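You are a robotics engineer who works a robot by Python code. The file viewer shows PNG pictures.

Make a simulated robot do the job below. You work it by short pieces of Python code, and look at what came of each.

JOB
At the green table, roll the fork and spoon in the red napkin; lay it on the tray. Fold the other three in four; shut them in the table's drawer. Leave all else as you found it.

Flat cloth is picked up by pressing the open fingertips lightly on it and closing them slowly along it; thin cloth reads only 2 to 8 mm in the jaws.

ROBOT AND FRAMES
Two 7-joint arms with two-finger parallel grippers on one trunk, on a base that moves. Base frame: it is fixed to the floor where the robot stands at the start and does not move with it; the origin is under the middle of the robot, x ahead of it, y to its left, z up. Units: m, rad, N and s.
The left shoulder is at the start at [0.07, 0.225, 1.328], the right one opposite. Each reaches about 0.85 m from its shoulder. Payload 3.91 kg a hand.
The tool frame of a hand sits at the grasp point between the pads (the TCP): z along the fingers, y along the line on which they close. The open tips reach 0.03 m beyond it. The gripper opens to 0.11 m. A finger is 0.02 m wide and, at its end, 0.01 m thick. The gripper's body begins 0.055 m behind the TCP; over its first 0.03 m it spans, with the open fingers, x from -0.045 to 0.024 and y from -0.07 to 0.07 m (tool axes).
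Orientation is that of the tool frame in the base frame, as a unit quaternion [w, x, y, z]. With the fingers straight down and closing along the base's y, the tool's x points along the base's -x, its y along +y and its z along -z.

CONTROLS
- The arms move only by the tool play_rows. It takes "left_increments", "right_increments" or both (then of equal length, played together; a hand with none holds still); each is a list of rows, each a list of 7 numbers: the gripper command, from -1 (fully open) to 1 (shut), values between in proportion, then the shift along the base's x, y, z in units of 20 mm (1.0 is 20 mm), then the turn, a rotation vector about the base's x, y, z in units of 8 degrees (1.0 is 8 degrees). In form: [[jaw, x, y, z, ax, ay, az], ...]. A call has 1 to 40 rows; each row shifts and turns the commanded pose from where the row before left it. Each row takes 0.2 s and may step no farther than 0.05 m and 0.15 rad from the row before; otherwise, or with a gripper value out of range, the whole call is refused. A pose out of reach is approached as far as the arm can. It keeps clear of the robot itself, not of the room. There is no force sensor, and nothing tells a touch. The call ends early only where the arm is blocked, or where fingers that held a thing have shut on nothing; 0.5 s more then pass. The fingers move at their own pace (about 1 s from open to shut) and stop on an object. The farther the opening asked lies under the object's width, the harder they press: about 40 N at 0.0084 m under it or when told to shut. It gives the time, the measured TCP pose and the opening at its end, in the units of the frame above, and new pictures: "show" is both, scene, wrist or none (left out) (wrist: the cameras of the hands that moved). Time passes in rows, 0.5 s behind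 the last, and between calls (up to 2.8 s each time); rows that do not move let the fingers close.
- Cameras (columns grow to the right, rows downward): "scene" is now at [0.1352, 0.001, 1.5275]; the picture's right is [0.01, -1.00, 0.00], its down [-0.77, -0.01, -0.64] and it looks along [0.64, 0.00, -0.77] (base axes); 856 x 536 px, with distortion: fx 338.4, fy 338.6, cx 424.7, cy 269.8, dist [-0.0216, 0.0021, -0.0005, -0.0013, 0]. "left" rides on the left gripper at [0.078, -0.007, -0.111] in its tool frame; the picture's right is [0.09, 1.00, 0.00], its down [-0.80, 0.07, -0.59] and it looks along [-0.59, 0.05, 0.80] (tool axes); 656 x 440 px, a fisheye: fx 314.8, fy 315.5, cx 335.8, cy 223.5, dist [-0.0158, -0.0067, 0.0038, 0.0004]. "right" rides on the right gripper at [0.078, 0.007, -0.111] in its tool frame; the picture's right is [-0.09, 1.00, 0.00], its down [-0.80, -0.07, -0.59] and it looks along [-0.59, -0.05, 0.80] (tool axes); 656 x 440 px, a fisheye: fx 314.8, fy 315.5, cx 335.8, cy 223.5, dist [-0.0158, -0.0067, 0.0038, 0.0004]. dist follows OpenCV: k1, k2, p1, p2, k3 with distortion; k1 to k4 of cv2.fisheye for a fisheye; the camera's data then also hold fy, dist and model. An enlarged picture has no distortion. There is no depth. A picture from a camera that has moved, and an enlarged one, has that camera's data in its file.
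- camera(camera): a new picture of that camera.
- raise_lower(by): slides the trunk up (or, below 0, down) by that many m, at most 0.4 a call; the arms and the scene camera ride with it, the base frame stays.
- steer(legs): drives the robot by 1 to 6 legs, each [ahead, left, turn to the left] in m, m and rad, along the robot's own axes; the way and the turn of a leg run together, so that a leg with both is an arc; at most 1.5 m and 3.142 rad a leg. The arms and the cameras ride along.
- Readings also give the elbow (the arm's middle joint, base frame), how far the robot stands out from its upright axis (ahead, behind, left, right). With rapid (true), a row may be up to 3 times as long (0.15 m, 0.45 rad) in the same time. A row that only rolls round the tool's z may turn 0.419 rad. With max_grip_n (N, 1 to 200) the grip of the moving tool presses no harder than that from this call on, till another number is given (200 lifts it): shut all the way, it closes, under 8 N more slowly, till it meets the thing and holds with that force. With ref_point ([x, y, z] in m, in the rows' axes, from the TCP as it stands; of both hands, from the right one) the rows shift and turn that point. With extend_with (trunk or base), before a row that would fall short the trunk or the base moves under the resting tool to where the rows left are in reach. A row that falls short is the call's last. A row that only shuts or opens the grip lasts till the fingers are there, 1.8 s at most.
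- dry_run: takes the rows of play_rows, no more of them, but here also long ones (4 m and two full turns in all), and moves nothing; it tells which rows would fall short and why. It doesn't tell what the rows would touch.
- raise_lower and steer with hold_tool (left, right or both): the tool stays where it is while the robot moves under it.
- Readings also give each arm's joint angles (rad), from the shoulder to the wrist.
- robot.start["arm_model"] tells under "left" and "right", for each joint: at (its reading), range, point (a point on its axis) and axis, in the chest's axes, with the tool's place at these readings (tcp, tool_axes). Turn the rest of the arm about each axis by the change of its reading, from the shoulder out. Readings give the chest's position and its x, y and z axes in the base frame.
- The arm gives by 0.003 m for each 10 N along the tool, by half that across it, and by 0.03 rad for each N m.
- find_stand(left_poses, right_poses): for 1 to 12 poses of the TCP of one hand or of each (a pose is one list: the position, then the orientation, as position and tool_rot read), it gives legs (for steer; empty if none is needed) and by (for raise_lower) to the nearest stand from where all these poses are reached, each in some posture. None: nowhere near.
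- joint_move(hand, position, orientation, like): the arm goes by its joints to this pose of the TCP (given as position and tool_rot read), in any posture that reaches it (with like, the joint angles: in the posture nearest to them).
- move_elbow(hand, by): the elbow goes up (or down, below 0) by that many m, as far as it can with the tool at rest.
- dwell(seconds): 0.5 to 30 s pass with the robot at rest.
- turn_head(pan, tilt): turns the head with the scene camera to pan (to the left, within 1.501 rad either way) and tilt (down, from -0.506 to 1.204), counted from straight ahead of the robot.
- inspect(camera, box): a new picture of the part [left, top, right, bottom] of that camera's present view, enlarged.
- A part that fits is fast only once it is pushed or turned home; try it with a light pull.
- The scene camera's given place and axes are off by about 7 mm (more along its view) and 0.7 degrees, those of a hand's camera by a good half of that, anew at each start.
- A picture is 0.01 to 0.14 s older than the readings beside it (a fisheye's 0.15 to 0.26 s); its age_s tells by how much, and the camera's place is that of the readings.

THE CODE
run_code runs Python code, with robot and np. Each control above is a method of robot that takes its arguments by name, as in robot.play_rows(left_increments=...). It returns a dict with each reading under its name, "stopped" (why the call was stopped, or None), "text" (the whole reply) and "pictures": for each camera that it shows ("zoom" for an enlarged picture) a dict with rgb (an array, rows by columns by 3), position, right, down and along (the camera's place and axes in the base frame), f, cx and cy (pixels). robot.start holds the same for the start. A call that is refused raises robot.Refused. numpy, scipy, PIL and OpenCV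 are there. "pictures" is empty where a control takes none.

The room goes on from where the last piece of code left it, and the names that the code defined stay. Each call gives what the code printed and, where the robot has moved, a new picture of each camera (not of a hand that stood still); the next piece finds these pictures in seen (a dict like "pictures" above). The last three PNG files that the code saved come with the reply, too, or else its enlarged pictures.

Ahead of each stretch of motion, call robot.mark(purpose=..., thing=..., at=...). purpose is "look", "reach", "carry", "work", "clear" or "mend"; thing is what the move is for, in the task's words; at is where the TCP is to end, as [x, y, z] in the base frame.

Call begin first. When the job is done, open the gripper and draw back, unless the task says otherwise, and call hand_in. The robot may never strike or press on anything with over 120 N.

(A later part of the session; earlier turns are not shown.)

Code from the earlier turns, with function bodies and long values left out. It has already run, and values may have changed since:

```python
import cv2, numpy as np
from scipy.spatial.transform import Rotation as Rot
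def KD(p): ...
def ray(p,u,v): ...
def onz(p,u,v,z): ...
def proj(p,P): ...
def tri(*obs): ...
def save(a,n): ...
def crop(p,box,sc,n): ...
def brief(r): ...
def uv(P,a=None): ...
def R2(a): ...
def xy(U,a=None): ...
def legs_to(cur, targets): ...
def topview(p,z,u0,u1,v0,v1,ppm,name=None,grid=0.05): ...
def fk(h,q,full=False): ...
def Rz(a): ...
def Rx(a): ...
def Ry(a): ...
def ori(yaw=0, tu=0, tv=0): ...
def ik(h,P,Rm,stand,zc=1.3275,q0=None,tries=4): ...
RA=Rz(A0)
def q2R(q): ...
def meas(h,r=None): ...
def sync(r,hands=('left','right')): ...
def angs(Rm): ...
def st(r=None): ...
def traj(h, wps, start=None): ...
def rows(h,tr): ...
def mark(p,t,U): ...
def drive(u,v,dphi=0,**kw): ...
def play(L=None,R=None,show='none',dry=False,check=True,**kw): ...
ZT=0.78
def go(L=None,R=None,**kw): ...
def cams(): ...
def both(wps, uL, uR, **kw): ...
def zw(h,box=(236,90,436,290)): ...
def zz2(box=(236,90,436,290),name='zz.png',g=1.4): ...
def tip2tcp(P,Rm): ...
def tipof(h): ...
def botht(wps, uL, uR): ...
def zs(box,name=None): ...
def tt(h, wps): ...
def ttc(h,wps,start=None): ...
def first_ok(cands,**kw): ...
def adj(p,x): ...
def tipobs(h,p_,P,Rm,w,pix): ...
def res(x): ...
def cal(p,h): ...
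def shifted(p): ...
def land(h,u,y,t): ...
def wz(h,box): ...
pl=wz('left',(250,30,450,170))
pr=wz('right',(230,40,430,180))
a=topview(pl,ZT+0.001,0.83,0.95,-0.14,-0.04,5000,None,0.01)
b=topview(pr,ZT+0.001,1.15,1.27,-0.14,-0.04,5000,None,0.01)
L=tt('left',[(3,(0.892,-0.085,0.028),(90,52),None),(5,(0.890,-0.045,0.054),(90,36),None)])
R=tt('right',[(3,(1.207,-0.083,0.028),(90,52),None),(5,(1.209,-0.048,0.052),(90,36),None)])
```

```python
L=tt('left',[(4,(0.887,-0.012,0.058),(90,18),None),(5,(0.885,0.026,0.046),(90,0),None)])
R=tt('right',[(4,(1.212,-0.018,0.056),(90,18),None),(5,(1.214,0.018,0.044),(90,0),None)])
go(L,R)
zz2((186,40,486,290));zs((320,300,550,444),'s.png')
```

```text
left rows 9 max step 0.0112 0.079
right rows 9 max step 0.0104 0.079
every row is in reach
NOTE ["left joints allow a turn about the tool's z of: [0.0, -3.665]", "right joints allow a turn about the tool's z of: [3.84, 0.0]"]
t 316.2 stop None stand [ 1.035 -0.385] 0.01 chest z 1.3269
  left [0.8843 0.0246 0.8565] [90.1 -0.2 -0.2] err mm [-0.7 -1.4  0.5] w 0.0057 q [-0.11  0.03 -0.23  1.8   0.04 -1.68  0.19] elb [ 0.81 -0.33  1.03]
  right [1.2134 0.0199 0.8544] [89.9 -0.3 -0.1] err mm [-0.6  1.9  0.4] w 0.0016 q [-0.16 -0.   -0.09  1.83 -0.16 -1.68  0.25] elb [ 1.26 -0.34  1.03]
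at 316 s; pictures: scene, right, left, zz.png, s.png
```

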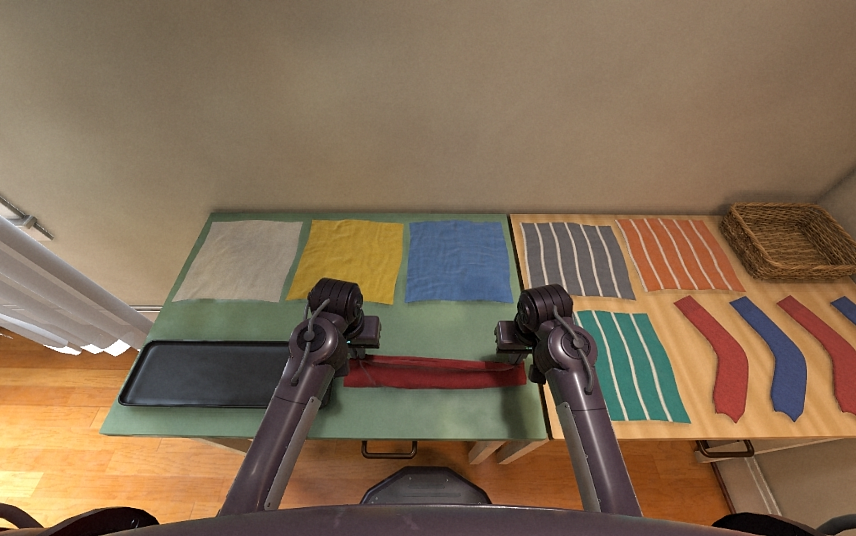

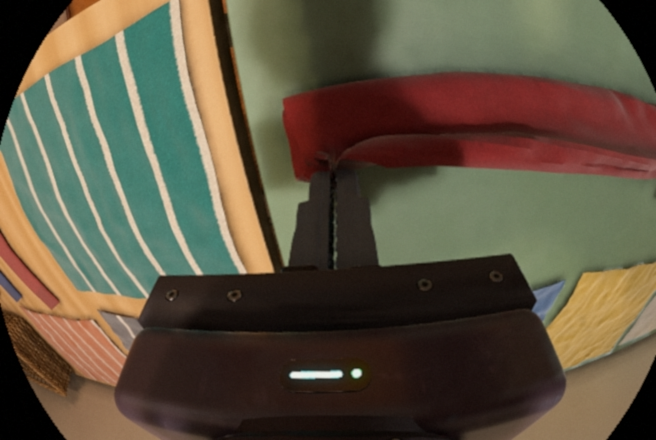

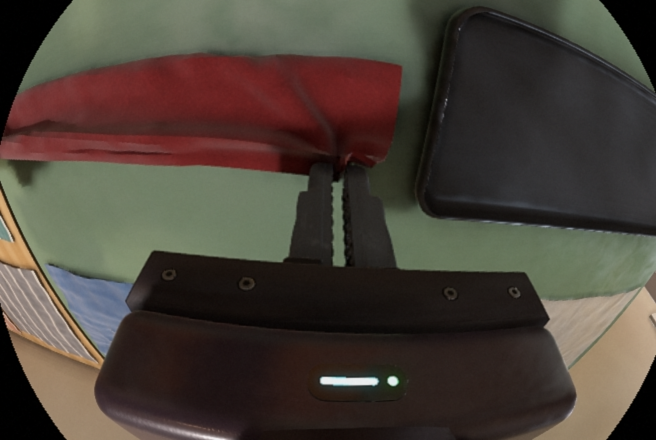

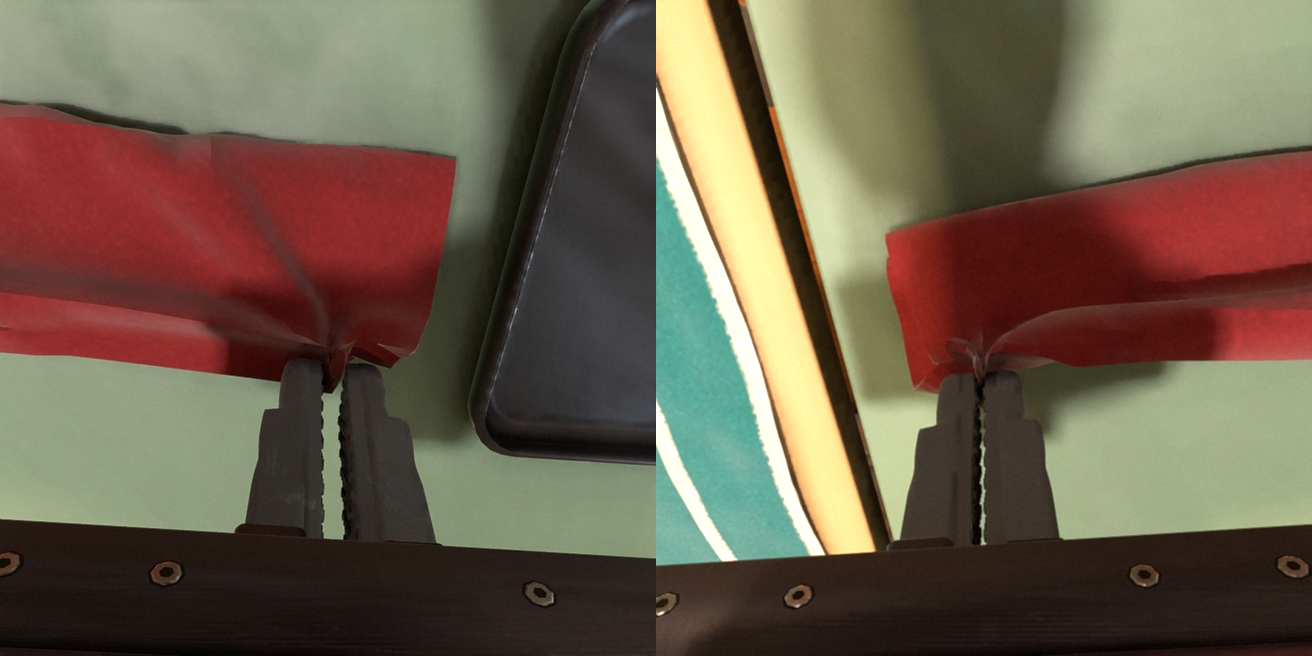

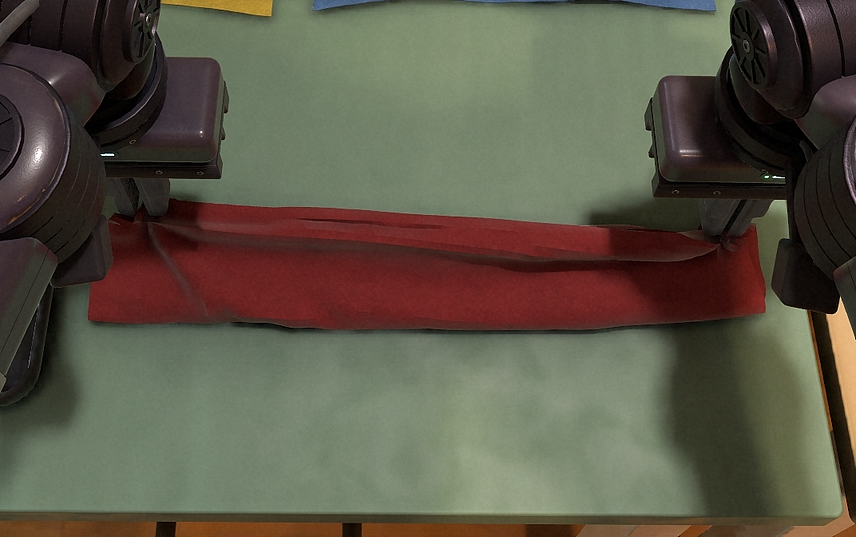

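```python
L=tt('left',[(4,(0.884,0.050,0.030),(90,-4),None),(4,(0.884,0.060,0.008),(90,-8),None)])
R=tt('right',[(4,(1.215,0.038,0.028),(90,-4),None),(4,(1.215,0.046,0.007),(90,-8),None)])
go(L,R)
zz2((186,40,486,290));p=zs((320,300,550,444),'s.png');topview(shifted(p),ZT+0.008,0.82,1.28,-0.10,0.12,2000,'c.png')
```

```text
left rows 8 max step 0.0087 0.017
right rows 8 max step 0.0076 0.017
every row is in reach
NOTE ["left joints allow a turn about the tool's z of: [0.0, -4.014]", "right joints allow a turn about the tool's z of: [4.014, 0.0]"]
t 319.1 stop None stand [ 1.035 -0.385] 0.01 chest z 1.3271
  left [0.8836 0.0623 0.8193] [90.3 -8.  -0.3] err mm [-0.4 -1.9  1.6] w 0.0016 q [ 0.09 -0.05 -0.12  1.47 -0.18 -1.7   0.31] elb [ 0.83 -0.27  1.03]
  right [1.2138 0.0516 0.8183] [90.  -8.2 -0.2] err mm [-1.2  1.4  1.6] w 0.0016 q [ 0.04 -0.05  0.01  1.52 -0.4  -1.71  0.4 ] elb [ 1.24 -0.28  1.03]
at 319 s; pictures: scene, right, left, zz.png, s.png, c.png
```

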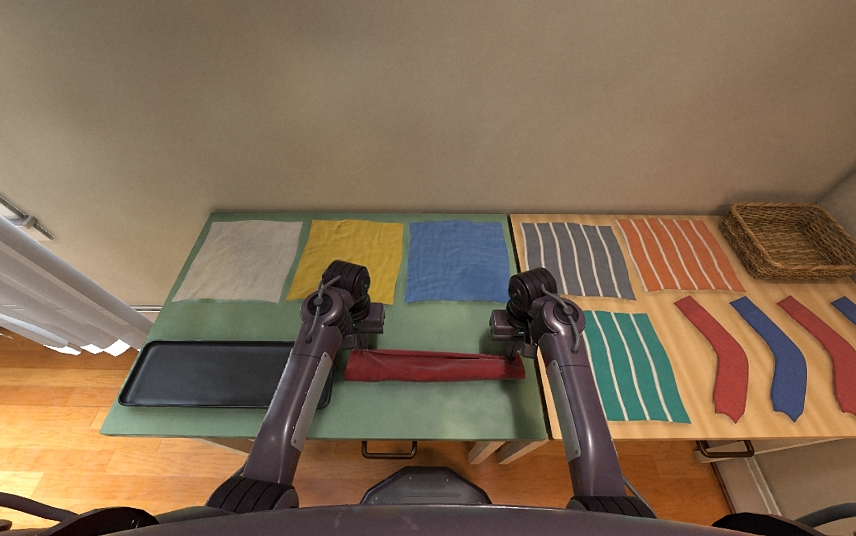

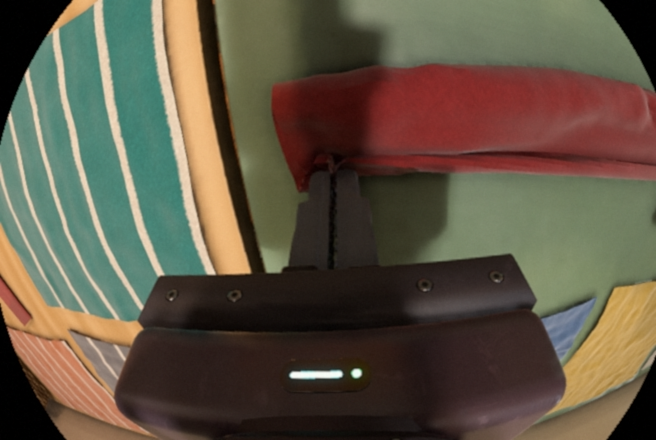

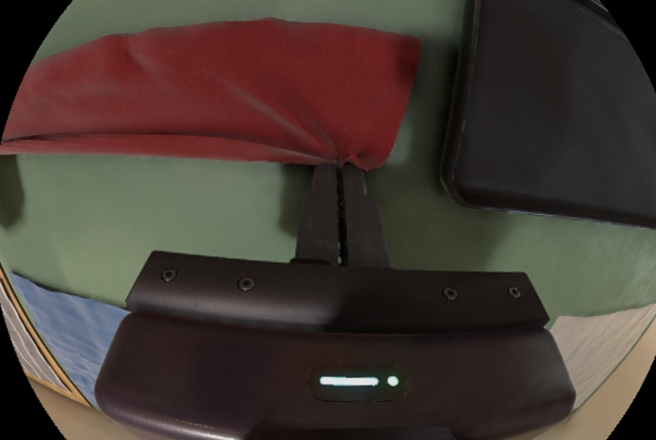

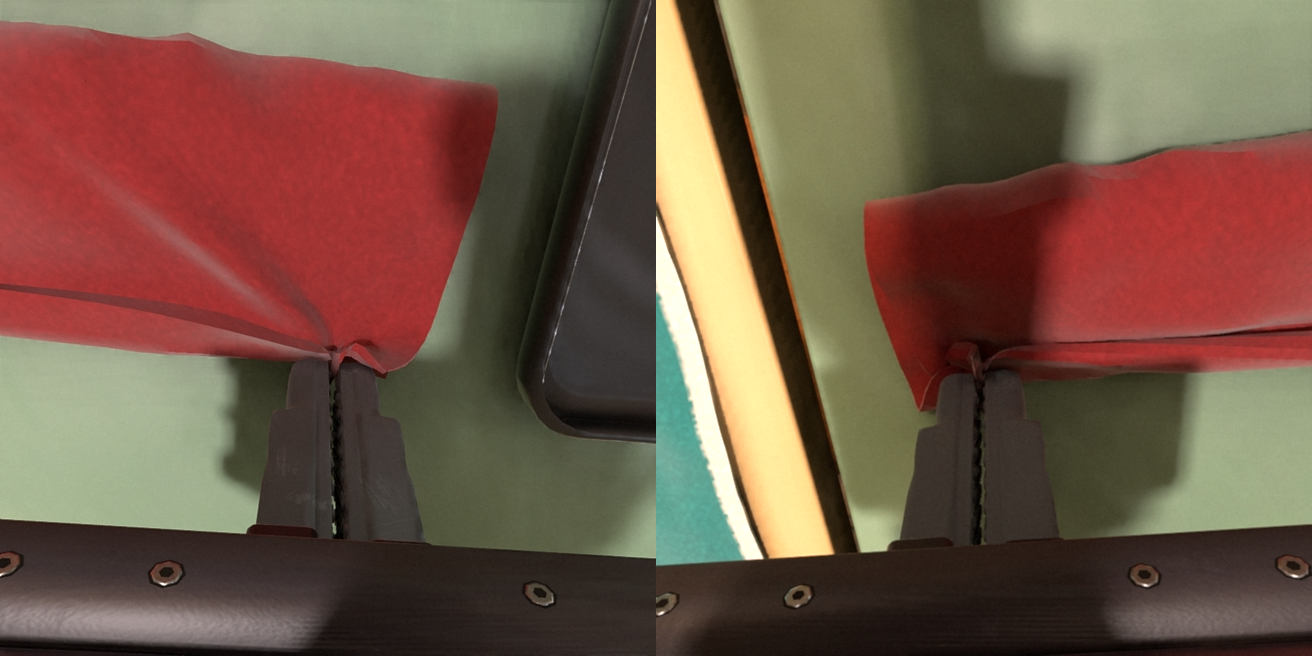

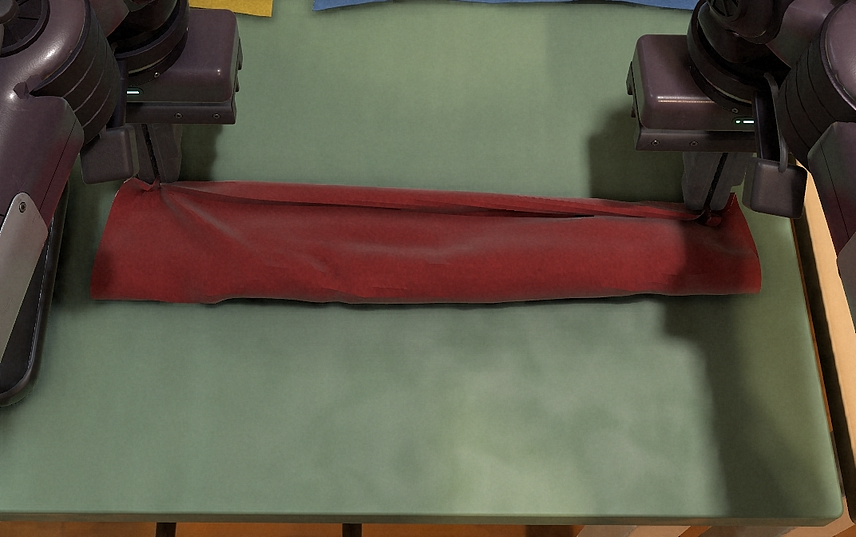

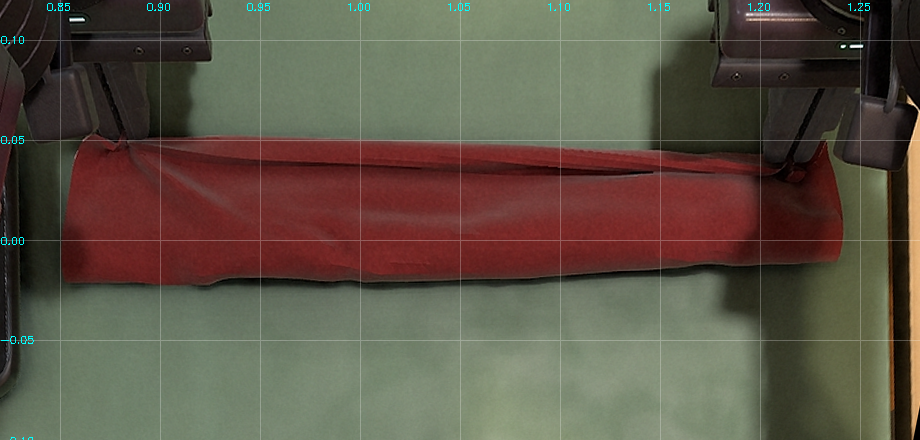

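```python
mark('clear','red napkin: let go of the rolled edge',(0.90,0.05,0.88))
L=tt('left',[(2,(0.887,0.061,0.005),(90,-9),None),(1,None,None,0.018),(2,(0.887,0.068,0.014),(90,-7),0.018),(4,(0.895,0.066,0.06),(90,3),0.03)])
R=tt('right',[(2,(1.212,0.047,0.004),(90,-9),None),(1,None,None,0.018),(2,(1.212,0.054,0.013),(90,-7),0.018),(4,(1.205,0.054,0.06),(90,3),0.03)])
go(L,R)
zz2((136,0,536,250));p=zs((320,300,550,444),'s.png');topview(shifted(p),ZT+0.008,0.82,1.28,-0.10,0.12,2000,'c.png')
```

```text
left rows 9 max step 0.016 0.044
right rows 9 max step 0.0161 0.044
every row is in reach
NOTE ["left joints allow a turn about the tool's z of: [0.175, -3.84]", "right joints allow a turn about the tool's z of: [3.84, 0.0]"]
t 322.4 stop None stand [ 1.035 -0.385] 0.01 chest z 1.327
  left [0.8943 0.0633 0.871 ] [90.1  2.8  0.1] err mm [-0.7 -1.1  1. ] w 0.0296 q [-0.01 -0.   -0.2   1.73 -0.17 -1.67  0.36] elb [ 0.81 -0.3   1.03]
  right [1.2039 0.0524 0.8704] [89.9  2.5 -0. ] err mm [-1.1 -0.1  0.4] w 0.0298 q [-0.06 -0.04 -0.04  1.78 -0.4  -1.68  0.44] elb [ 1.25 -0.31  1.03]
at 322 s; pictures: scene, right, left, zz.png, s.png, c.png
```

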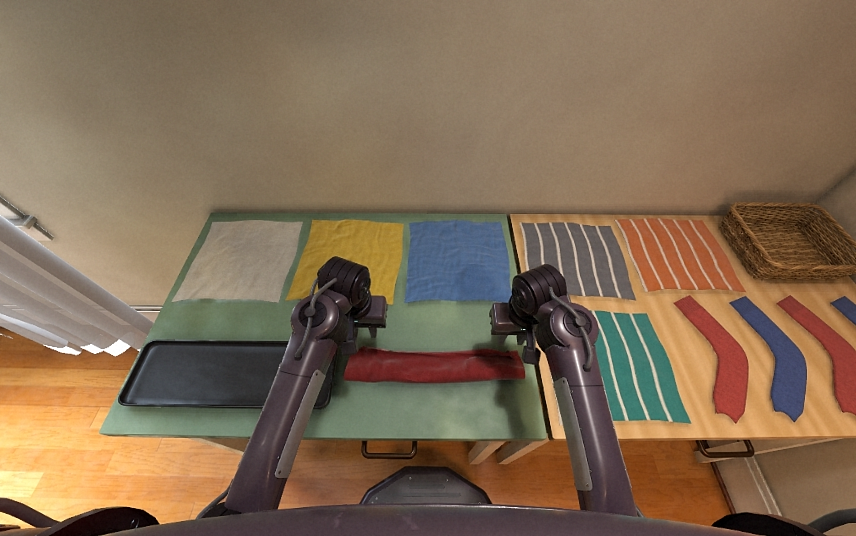

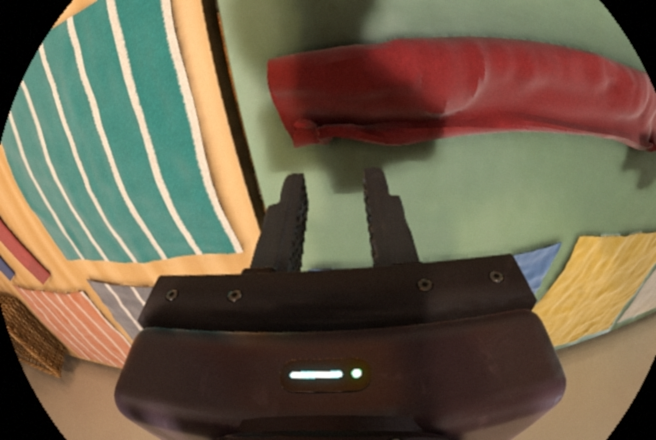

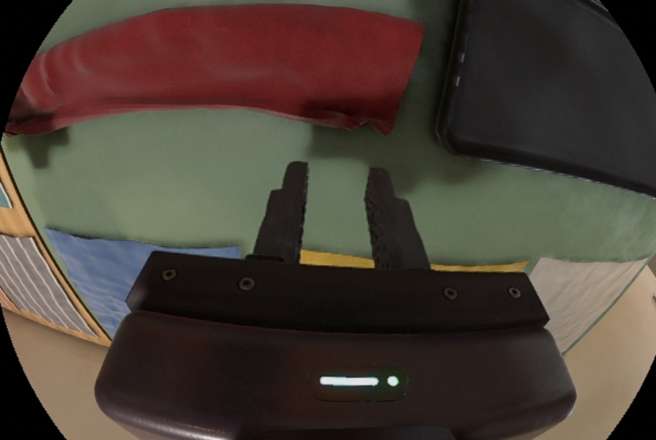

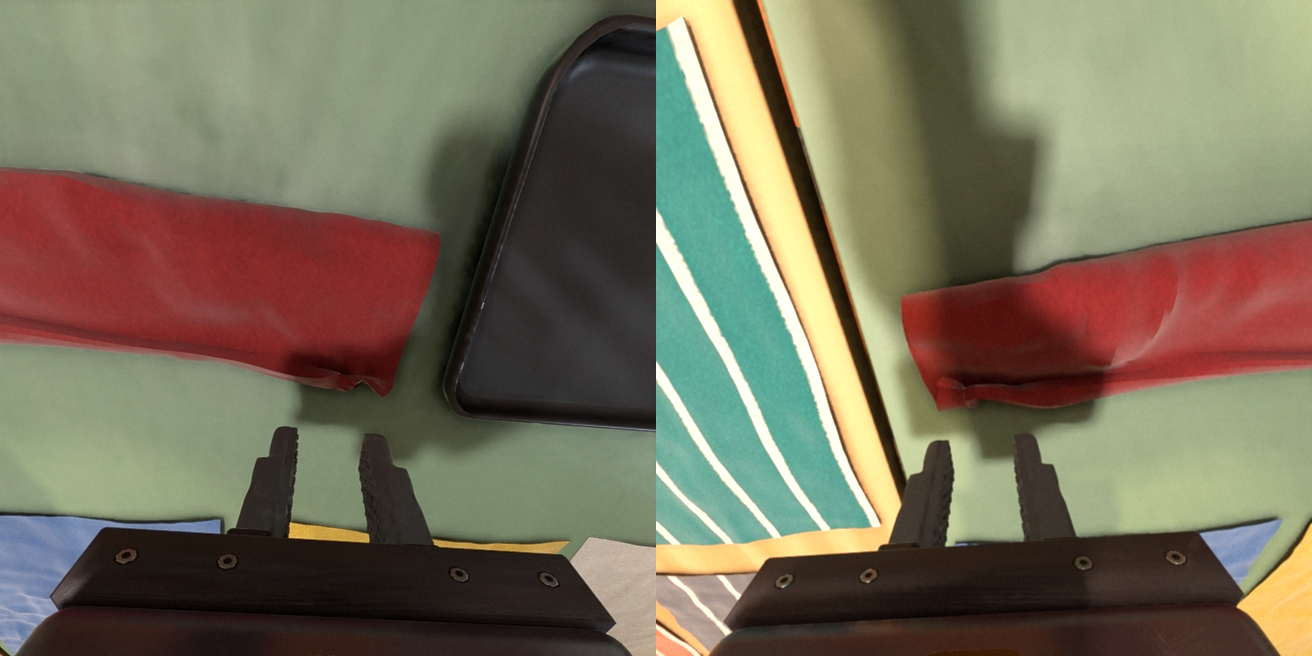

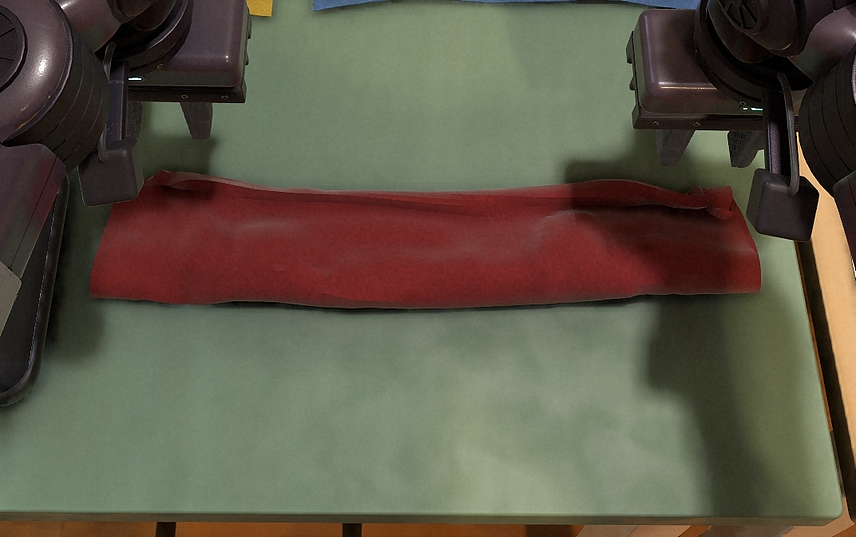

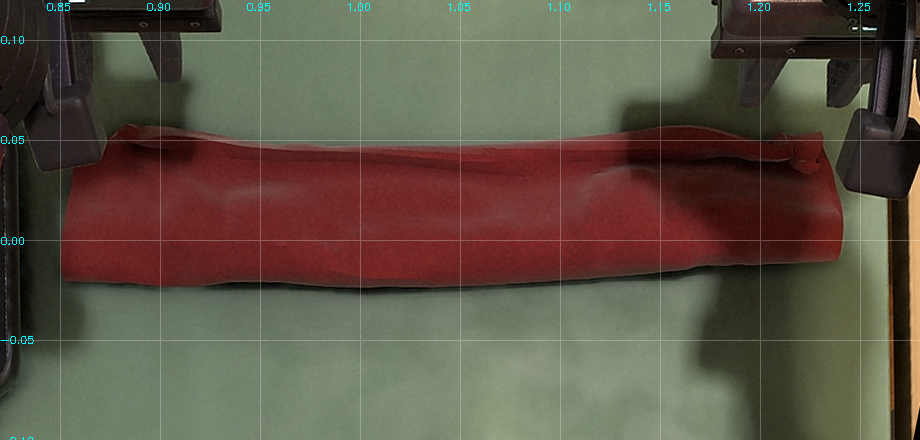

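```python
def pose(P,a):
    Rm=ori(*a);q=Rot.from_matrix(RA@Rm).as_quat();return [float(x) for x in xy(tip2tcp((P[0],P[1],ZT+P[2]),Rm))]+[float(q[3]),float(q[0]),float(q[1]),float(q[2])]
r=robot.find_stand(left_poses=[pose((0.505,-0.005,0.005),(0,0)),pose((0.505,0.0,0.01),(0,-20))],right_poses=[pose((0.715,-0.005,0.005),(180,0)),pose((0.715,0.0,0.01),(180,-20))]);print(r['text'])
for stand in [(0.87,-0.37,0.3),(0.87,-0.37,0.45),(0.86,-0.37,0.6),(0.84,-0.375,0.4)]:
    print(stand)
    for h,P,y in (('left',(0.505,-0.005,0.005),0),('right',(0.715,-0.005,0.005),180)):
        for t in (0,-20):
            Rm=ori(y,t);print('  ',h,t,ik(h,tip2tcp((P[0],P[1],ZT+P[2]),Rm),Rm,stand))
L=tt('left',[(4,(0.91,0.05,0.07),(62,16),0.05),(4,(0.93,0.03,0.065),(30,16),0.075),(5,(0.945,0.014,0.045),(0,0),0.095)])
R=tt('right',[(4,(1.19,0.045,0.07),(118,16),0.05),(4,(1.17,0.03,0.065),(150,16),0.075),(5,(1.155,0.018,0.045),(180,0),0.095)])
d=play(L,R,dry=True)
```

```text
legs: [[0.225, 0.225, 0.0]]
by: 0.0
(0.87, -0.37, 0.3)
   left 0 (np.float64(0.0), array([ 0.16,  0.08,  0.16,  1.37, -1.15, -1.51, -0.89]), array([ 0.59, -0.32,  1.04]))
   left -20 (np.float64(0.0), array([ 0.36,  0.01,  0.15,  1.07, -0.81, -1.83, -1.18]), array([ 0.59, -0.25,  1.05]))
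   right 0 (np.float64(0.0), array([ 0.13, -0.08, -0.62,  1.39, -0.36, -1.54, -0.28]), array([ 1.01, -0.2 ,  1.03]))
   right -20 (np.float64(0.0), array([ 0.22, -0.32, -0.21,  1.12, -0.43, -1.72, -0.51]), array([ 0.95, -0.19,  1.06]))
(0.87, -0.37, 0.45)
   left 0 (np.float64(0.0), array([ 0.3 ,  0.09, -0.08,  1.23, -1.12, -1.45, -0.86]), array([ 0.57, -0.32,  1.05]))
   left -20 (np.float64(0.0), array([ 0.52, -0.04, -0.05,  0.85, -0.82, -1.75, -1.12]), array([ 0.58, -0.25,  1.08]))
   right 0 (np.float64(0.0), array([ 0.04, -0.02, -0.5 ,  1.52, -0.35, -1.56, -0.28]), array([ 1.02, -0.19,  1.03]))
   right -20 (np.float64(0.0), array([ 0.12, -0.28, -0.08,  1.29, -0.41, -1.75, -0.55]), array([ 0.94, -0.2 ,  1.05]))
(0.86, -0.37, 0.6)
   left 0 (np.float64(0.0), array([ 0.41,  0.02, -0.29,  1.09, -1.  , -1.41, -0.91]), array([ 0.56, -0.33,  1.06]))
   left -20 (np.float64(0.0), array([ 0.67, -0.14, -0.27,  0.61, -0.71, -1.64, -1.17]), array([ 0.56, -0.25,  1.11]))
   right 0 (np.float64(0.0), array([-0.1 ,  0.04, -0.34,  1.67, -0.34, -1.56, -0.29]), array([ 1.02, -0.19,  1.03]))
   right -20 (np.float64(0.0), array([ 0.02, -0.26,  0.06,  1.47, -0.37, -1.78, -0.62]), array([ 0.93, -0.21,  1.04]))
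(0.84, -0.375, 0.4)
   left 0 (np.float64(0.0), array([ 0.22,  0.05, -0.05,  1.32, -1.06, -1.5 , -0.88]), array([ 0.56, -0.33,  1.04]))
   left -20 (np.float64(0.0), array([ 0.44, -0.06, -0.02,  0.95, -0.8 , -1.8 , -1.11]), array([ 0.57, -0.26,  1.07]))
   right 0 (np.float64(0.0), array([ 0.01, -0.  , -0.48,  1.56, -0.38, -1.56, -0.31]), array([ 1.01, -0.21,  1.03]))
   right -20 (np.float64(0.0), array([ 0.1 , -0.27, -0.08,  1.32, -0.42, -1.77, -0.59]), array([ 0.93, -0.21,  1.04]))
left rows 13 max step 0.008 0.14
right rows 13 max step 0.0072 0.14
every row is in reach
at 322 s; pictures: scene
```

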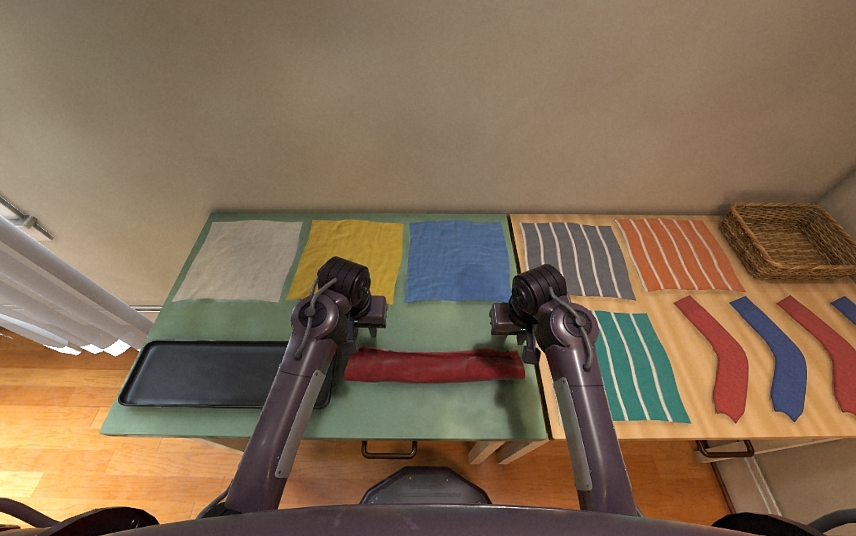

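```python
mark('reach','rolled red napkin with fork and spoon',(0.945,0.014,0.812))
play(L,R)
zz2((186,0,486,290));p=zs((320,300,550,444),'s.png');topview(shifted(p),ZT+0.015,0.82,1.28,-0.10,0.12,2000,'c.png')
```

```text
NOTE ["left joints allow a turn about the tool's z of: [0.349, -0.175]", "right joints allow a turn about the tool's z of: [0.175, 0.0]"]
t 326.3 stop None stand [ 1.035 -0.385] 0.01 chest z 1.3273
  left [0.9445 0.0125 0.8563] [ 0.2 -0.1  0.1] err mm [-0.5 -1.5  1.3] w 0.0949 q [-0.05 -0.12 -0.13  1.7  -0.94 -1.73 -0.52] elb [ 0.85 -0.31  1.03]
  right [1.1549 0.0191 0.8552] [179.9   0.2   0.1] err mm [-0.1  1.1  0.2] w 0.0948 q [-0.04 -0.15  0.02  1.7  -1.09 -1.74 -0.5 ] elb [ 1.22 -0.31  1.03]
at 326 s; pictures: scene, right, left, zz.png, s.png, c.png
```

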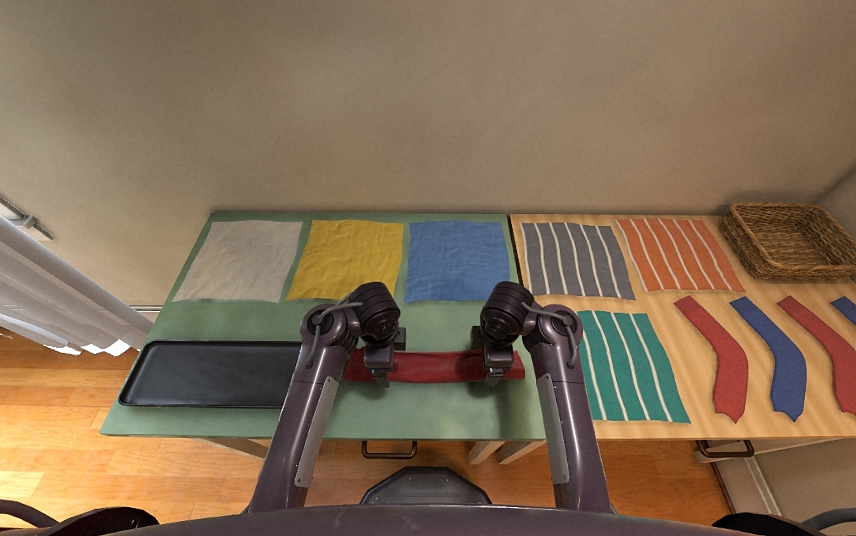

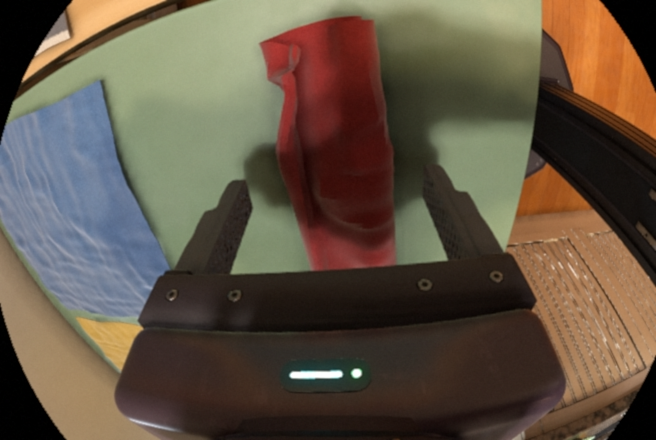

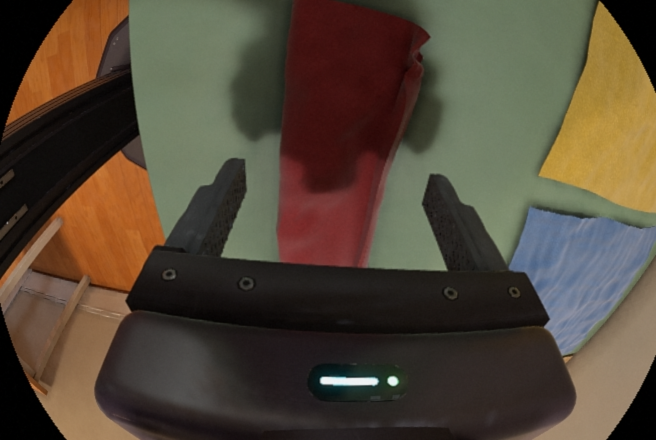

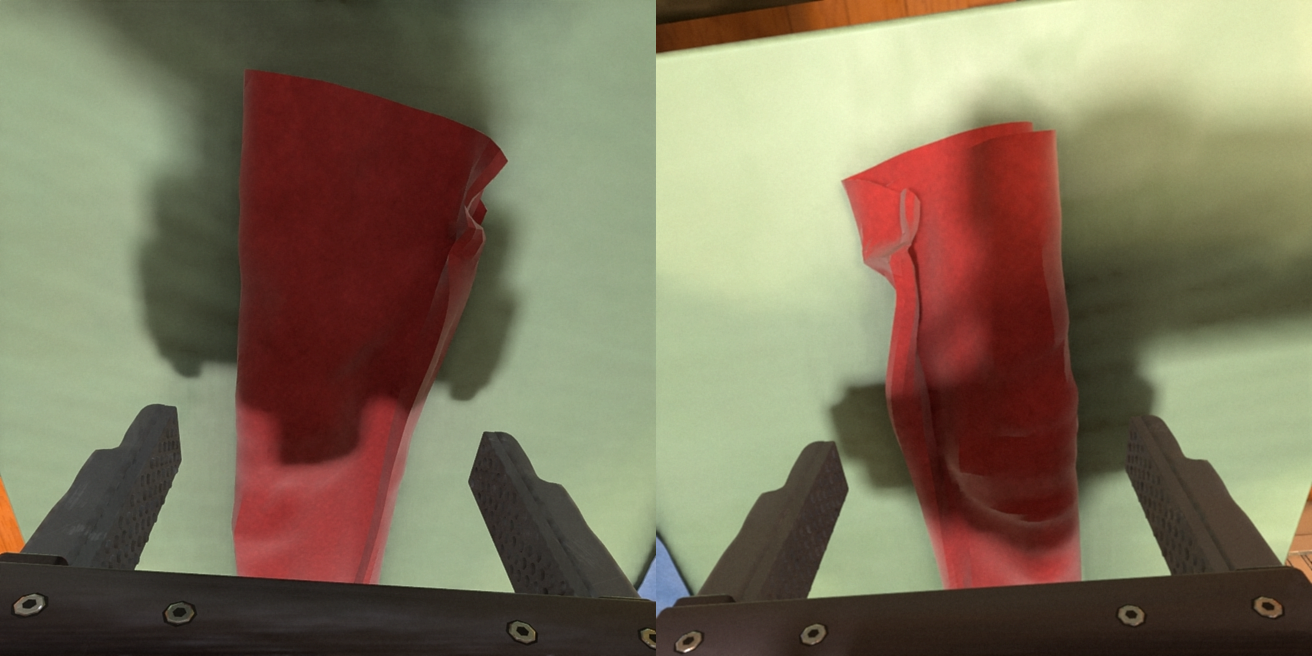

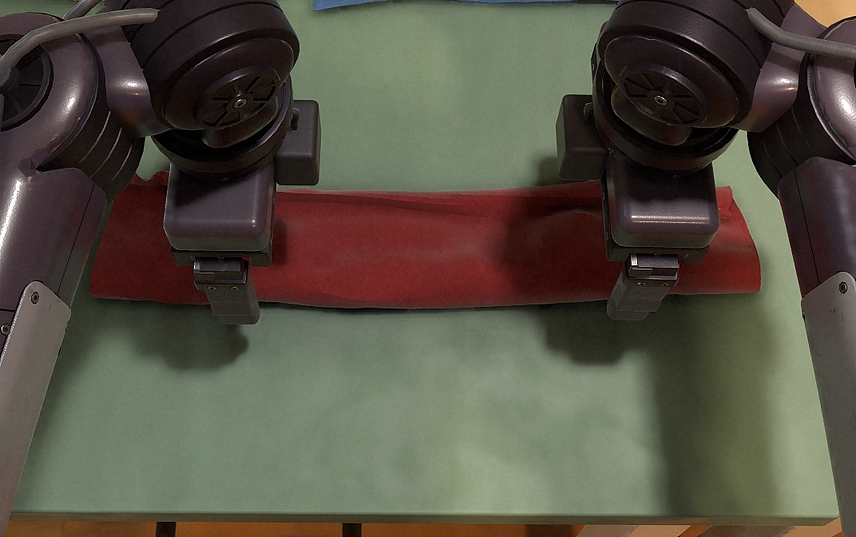

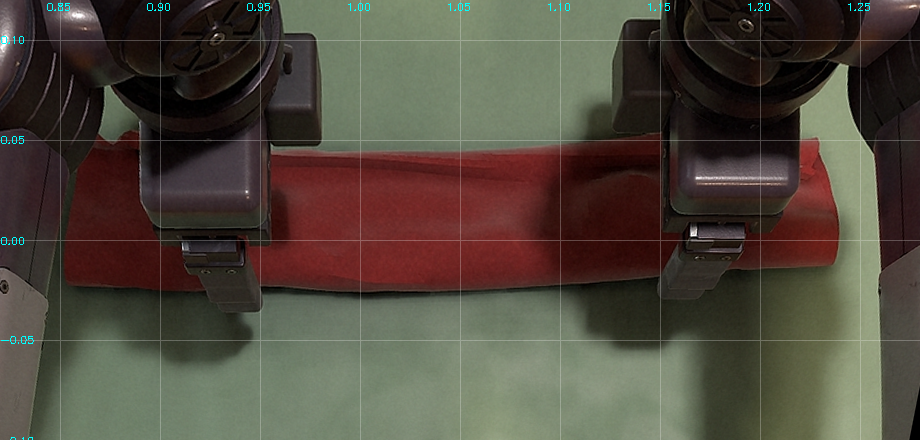

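```python
pl=wz('left',(216,20,456,270));pr=wz('right',(216,20,456,270))
def enh(im):
    g=im[...,0].astype(np.float32);lg=np.log(g+5);hp=lg-cv2.GaussianBlur(lg,(0,0),25);hp=cv2.GaussianBlur(hp,(0,0),2)
    return np.clip(128+hp*700,0,255).astype(np.uint8)[...,None].repeat(3,2)
a=topview(pl,ZT+0.015,0.85,1.03,-0.04,0.07,3500,None,0.02);b=topview(pr,ZT+0.013,1.07,1.25,-0.04,0.07,3500,None,0.02)
a0=topview(pl,ZT+0.015,0.85,1.03,-0.04,0.07,3500,None,0);b0=topview(pr,ZT+0.013,1.07,1.25,-0.04,0.07,3500,None,0)
save(np.vstack([np.clip(np.hstack([a,b]).astype(float)*1.4,0,255),np.hstack([enh(a0),enh(b0)])]),'a.png')
```

```text
at 326 s; pictures: a.png
```

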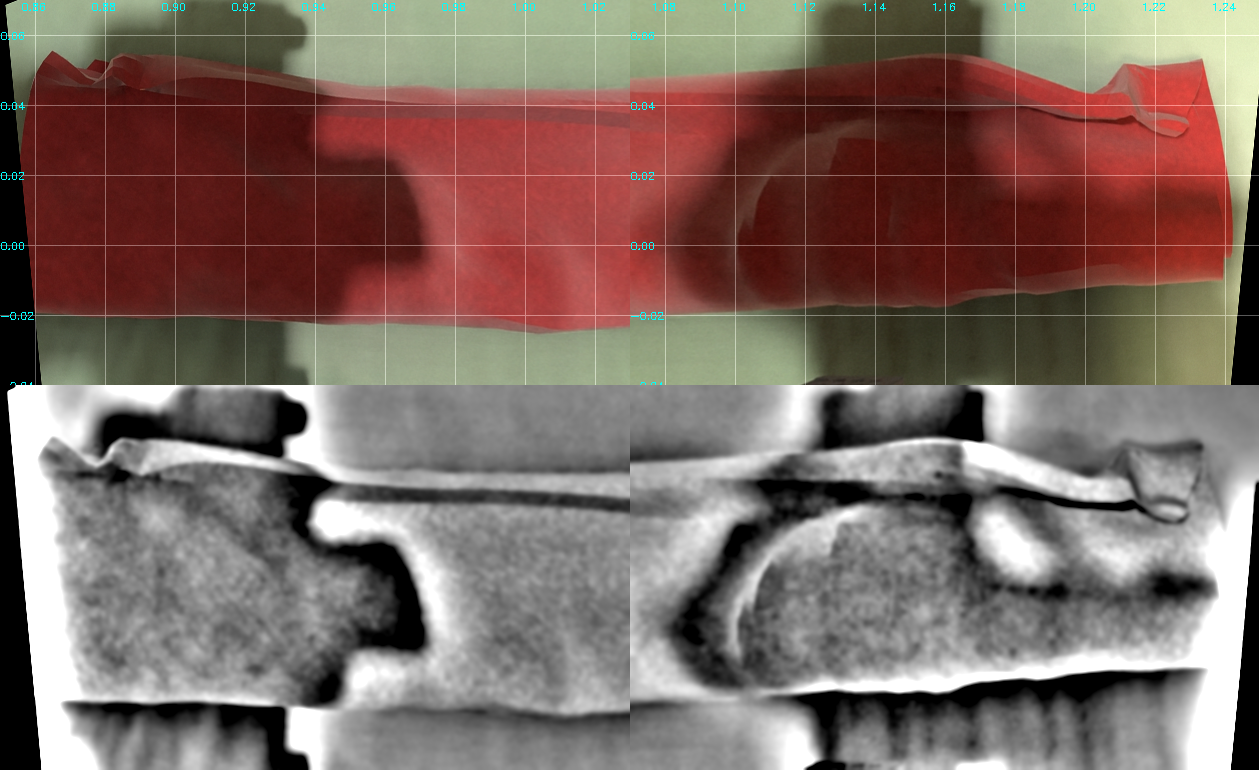

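```python
L=tt('left',[(5,(0.944,0.013,0.0),(0,0),0.095),(1,None,None,None),(8,(0.944,0.010,0.0),None,0.0),(2,None,None,0.0)])
R=tt('right',[(5,(1.151,0.018,0.0005),(180,0),0.095),(1,None,None,None),(8,(1.151,0.010,0.0005),None,0.0),(2,None,None,0.0)])
go(L,R,max_grip_n=40)
zz2((186,20,486,270));p=zs((320,300,550,444),'s.png')
```

```text
left rows 16 max step 0.0152 0.0
right rows 16 max step 0.0151 0.0
every row is in reach
NOTE ["left joints allow a turn about the tool's z of: [3.142, -4.887]", "right joints allow a turn about the tool's z of: [5.585, -2.967]"]
t 331.3 stop None stand [ 1.035 -0.385] 0.01 chest z 1.3274
  left [0.9434 0.0094 0.8112] [ 0.1 -0.1  0.1] err mm [-0.6 -0.6  1.2] w 0.0281 q [-0.02  0.02 -0.25  1.58 -0.89 -1.55 -0.44] elb [ 0.81 -0.3   1.03]
  right [1.1503 0.0111 0.8119] [179.9   0.3  -0.1] err mm [-0.7  1.1  1.4] w 0.0145 q [-0.03  0.03 -0.16  1.6  -1.02 -1.54 -0.38] elb [ 1.27 -0.3   1.03]
at 334 s; pictures: scene, right, left, zz.png, s.png
```

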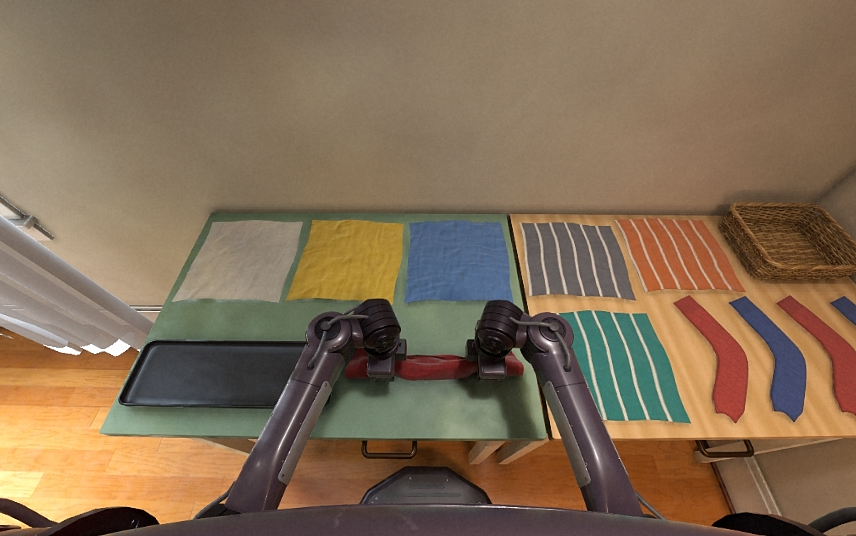

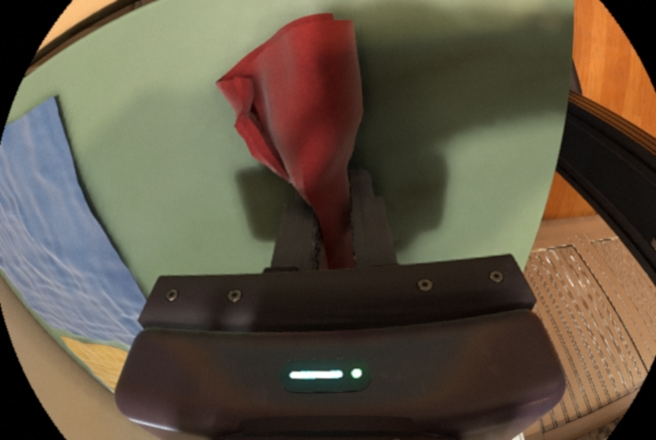

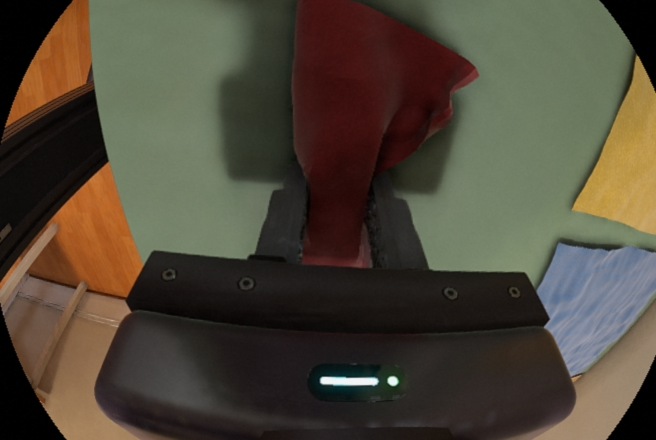

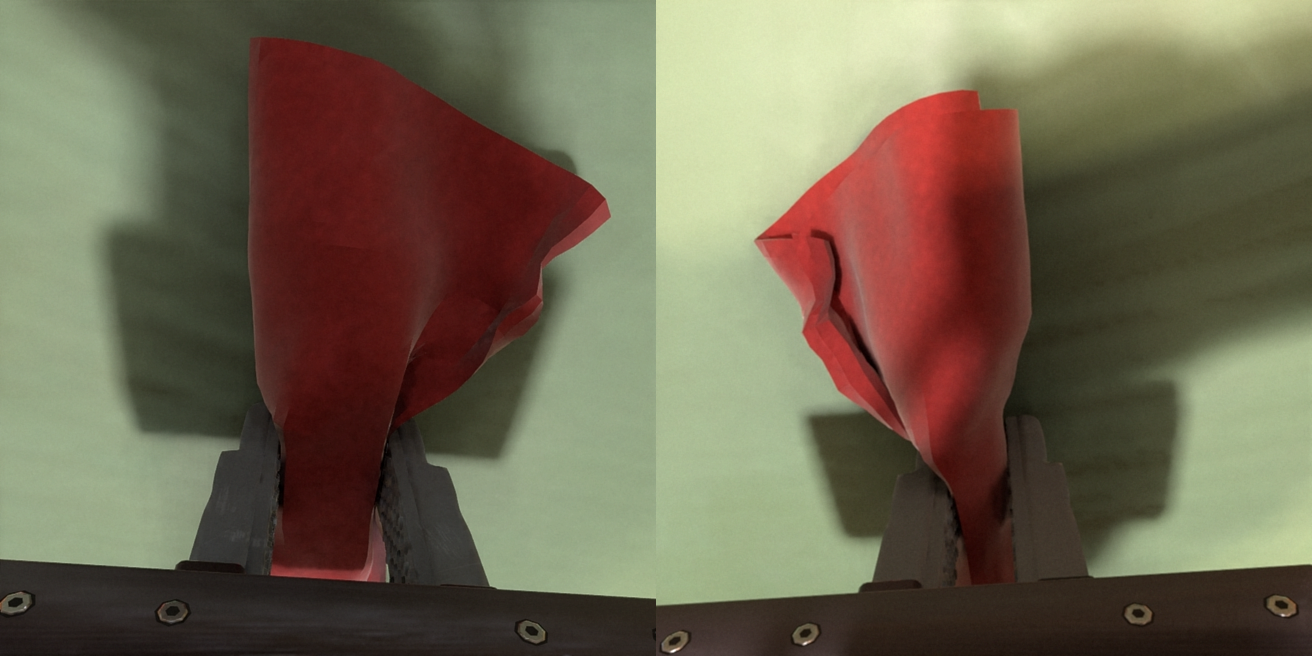

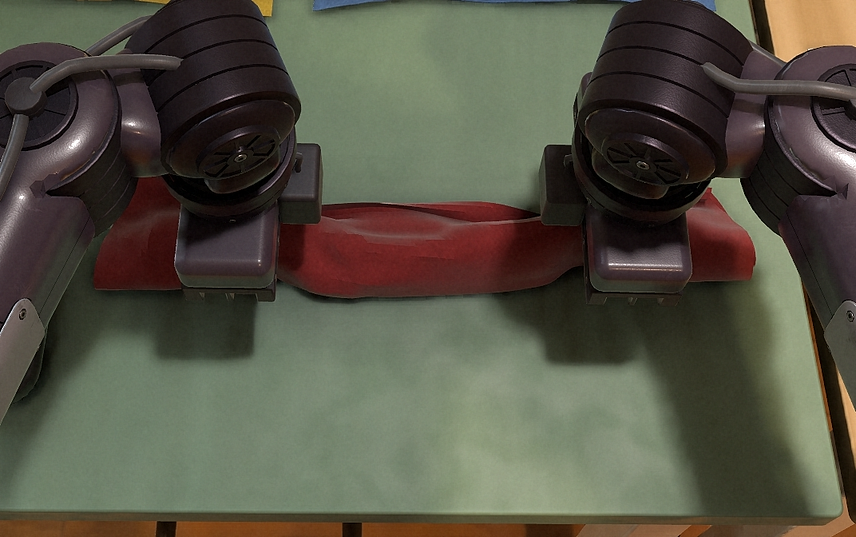

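```python
mark('carry','rolled red napkin with fork and spoon',(0.505,-0.005,0.815))
L=tt('left',[(2,(0.944,0.010,0.008),None,0.0),(4,(0.944,0.010,0.04),None,0.0)])
R=tt('right',[(2,(1.151,0.010,0.0085),None,0.0),(4,(1.151,0.010,0.0405),None,0.0)])
go(L,R)
zz2((186,20,486,270));p=zs((320,300,550,444),'s.png')
```

```text
left rows 6 max step 0.01 0.0
right rows 6 max step 0.01 0.0
every row is in reach
NOTE ["left joints allow a turn about the tool's z of: [0.524, -0.175]", "right joints allow a turn about the tool's z of: [0.175, -0.175]"]
t 336.3 stop None stand [ 1.035 -0.385] 0.01 chest z 1.327
  left [0.9433 0.0094 0.8506] [ 0.1 -0.2  0.1] err mm [-0.7 -0.6  0.6] w 0.0281 q [-0.06 -0.1  -0.14  1.7  -0.94 -1.71 -0.51] elb [ 0.84 -0.31  1.03]
  right [1.1503 0.0111 0.8508] [179.9   0.3  -0. ] err mm [-0.7  1.1  0.3] w 0.0145 q [-0.06 -0.14  0.    1.7  -1.14 -1.72 -0.44] elb [ 1.22 -0.31  1.03]
at 337 s; pictures: scene, right, left, zz.png, s.png
```

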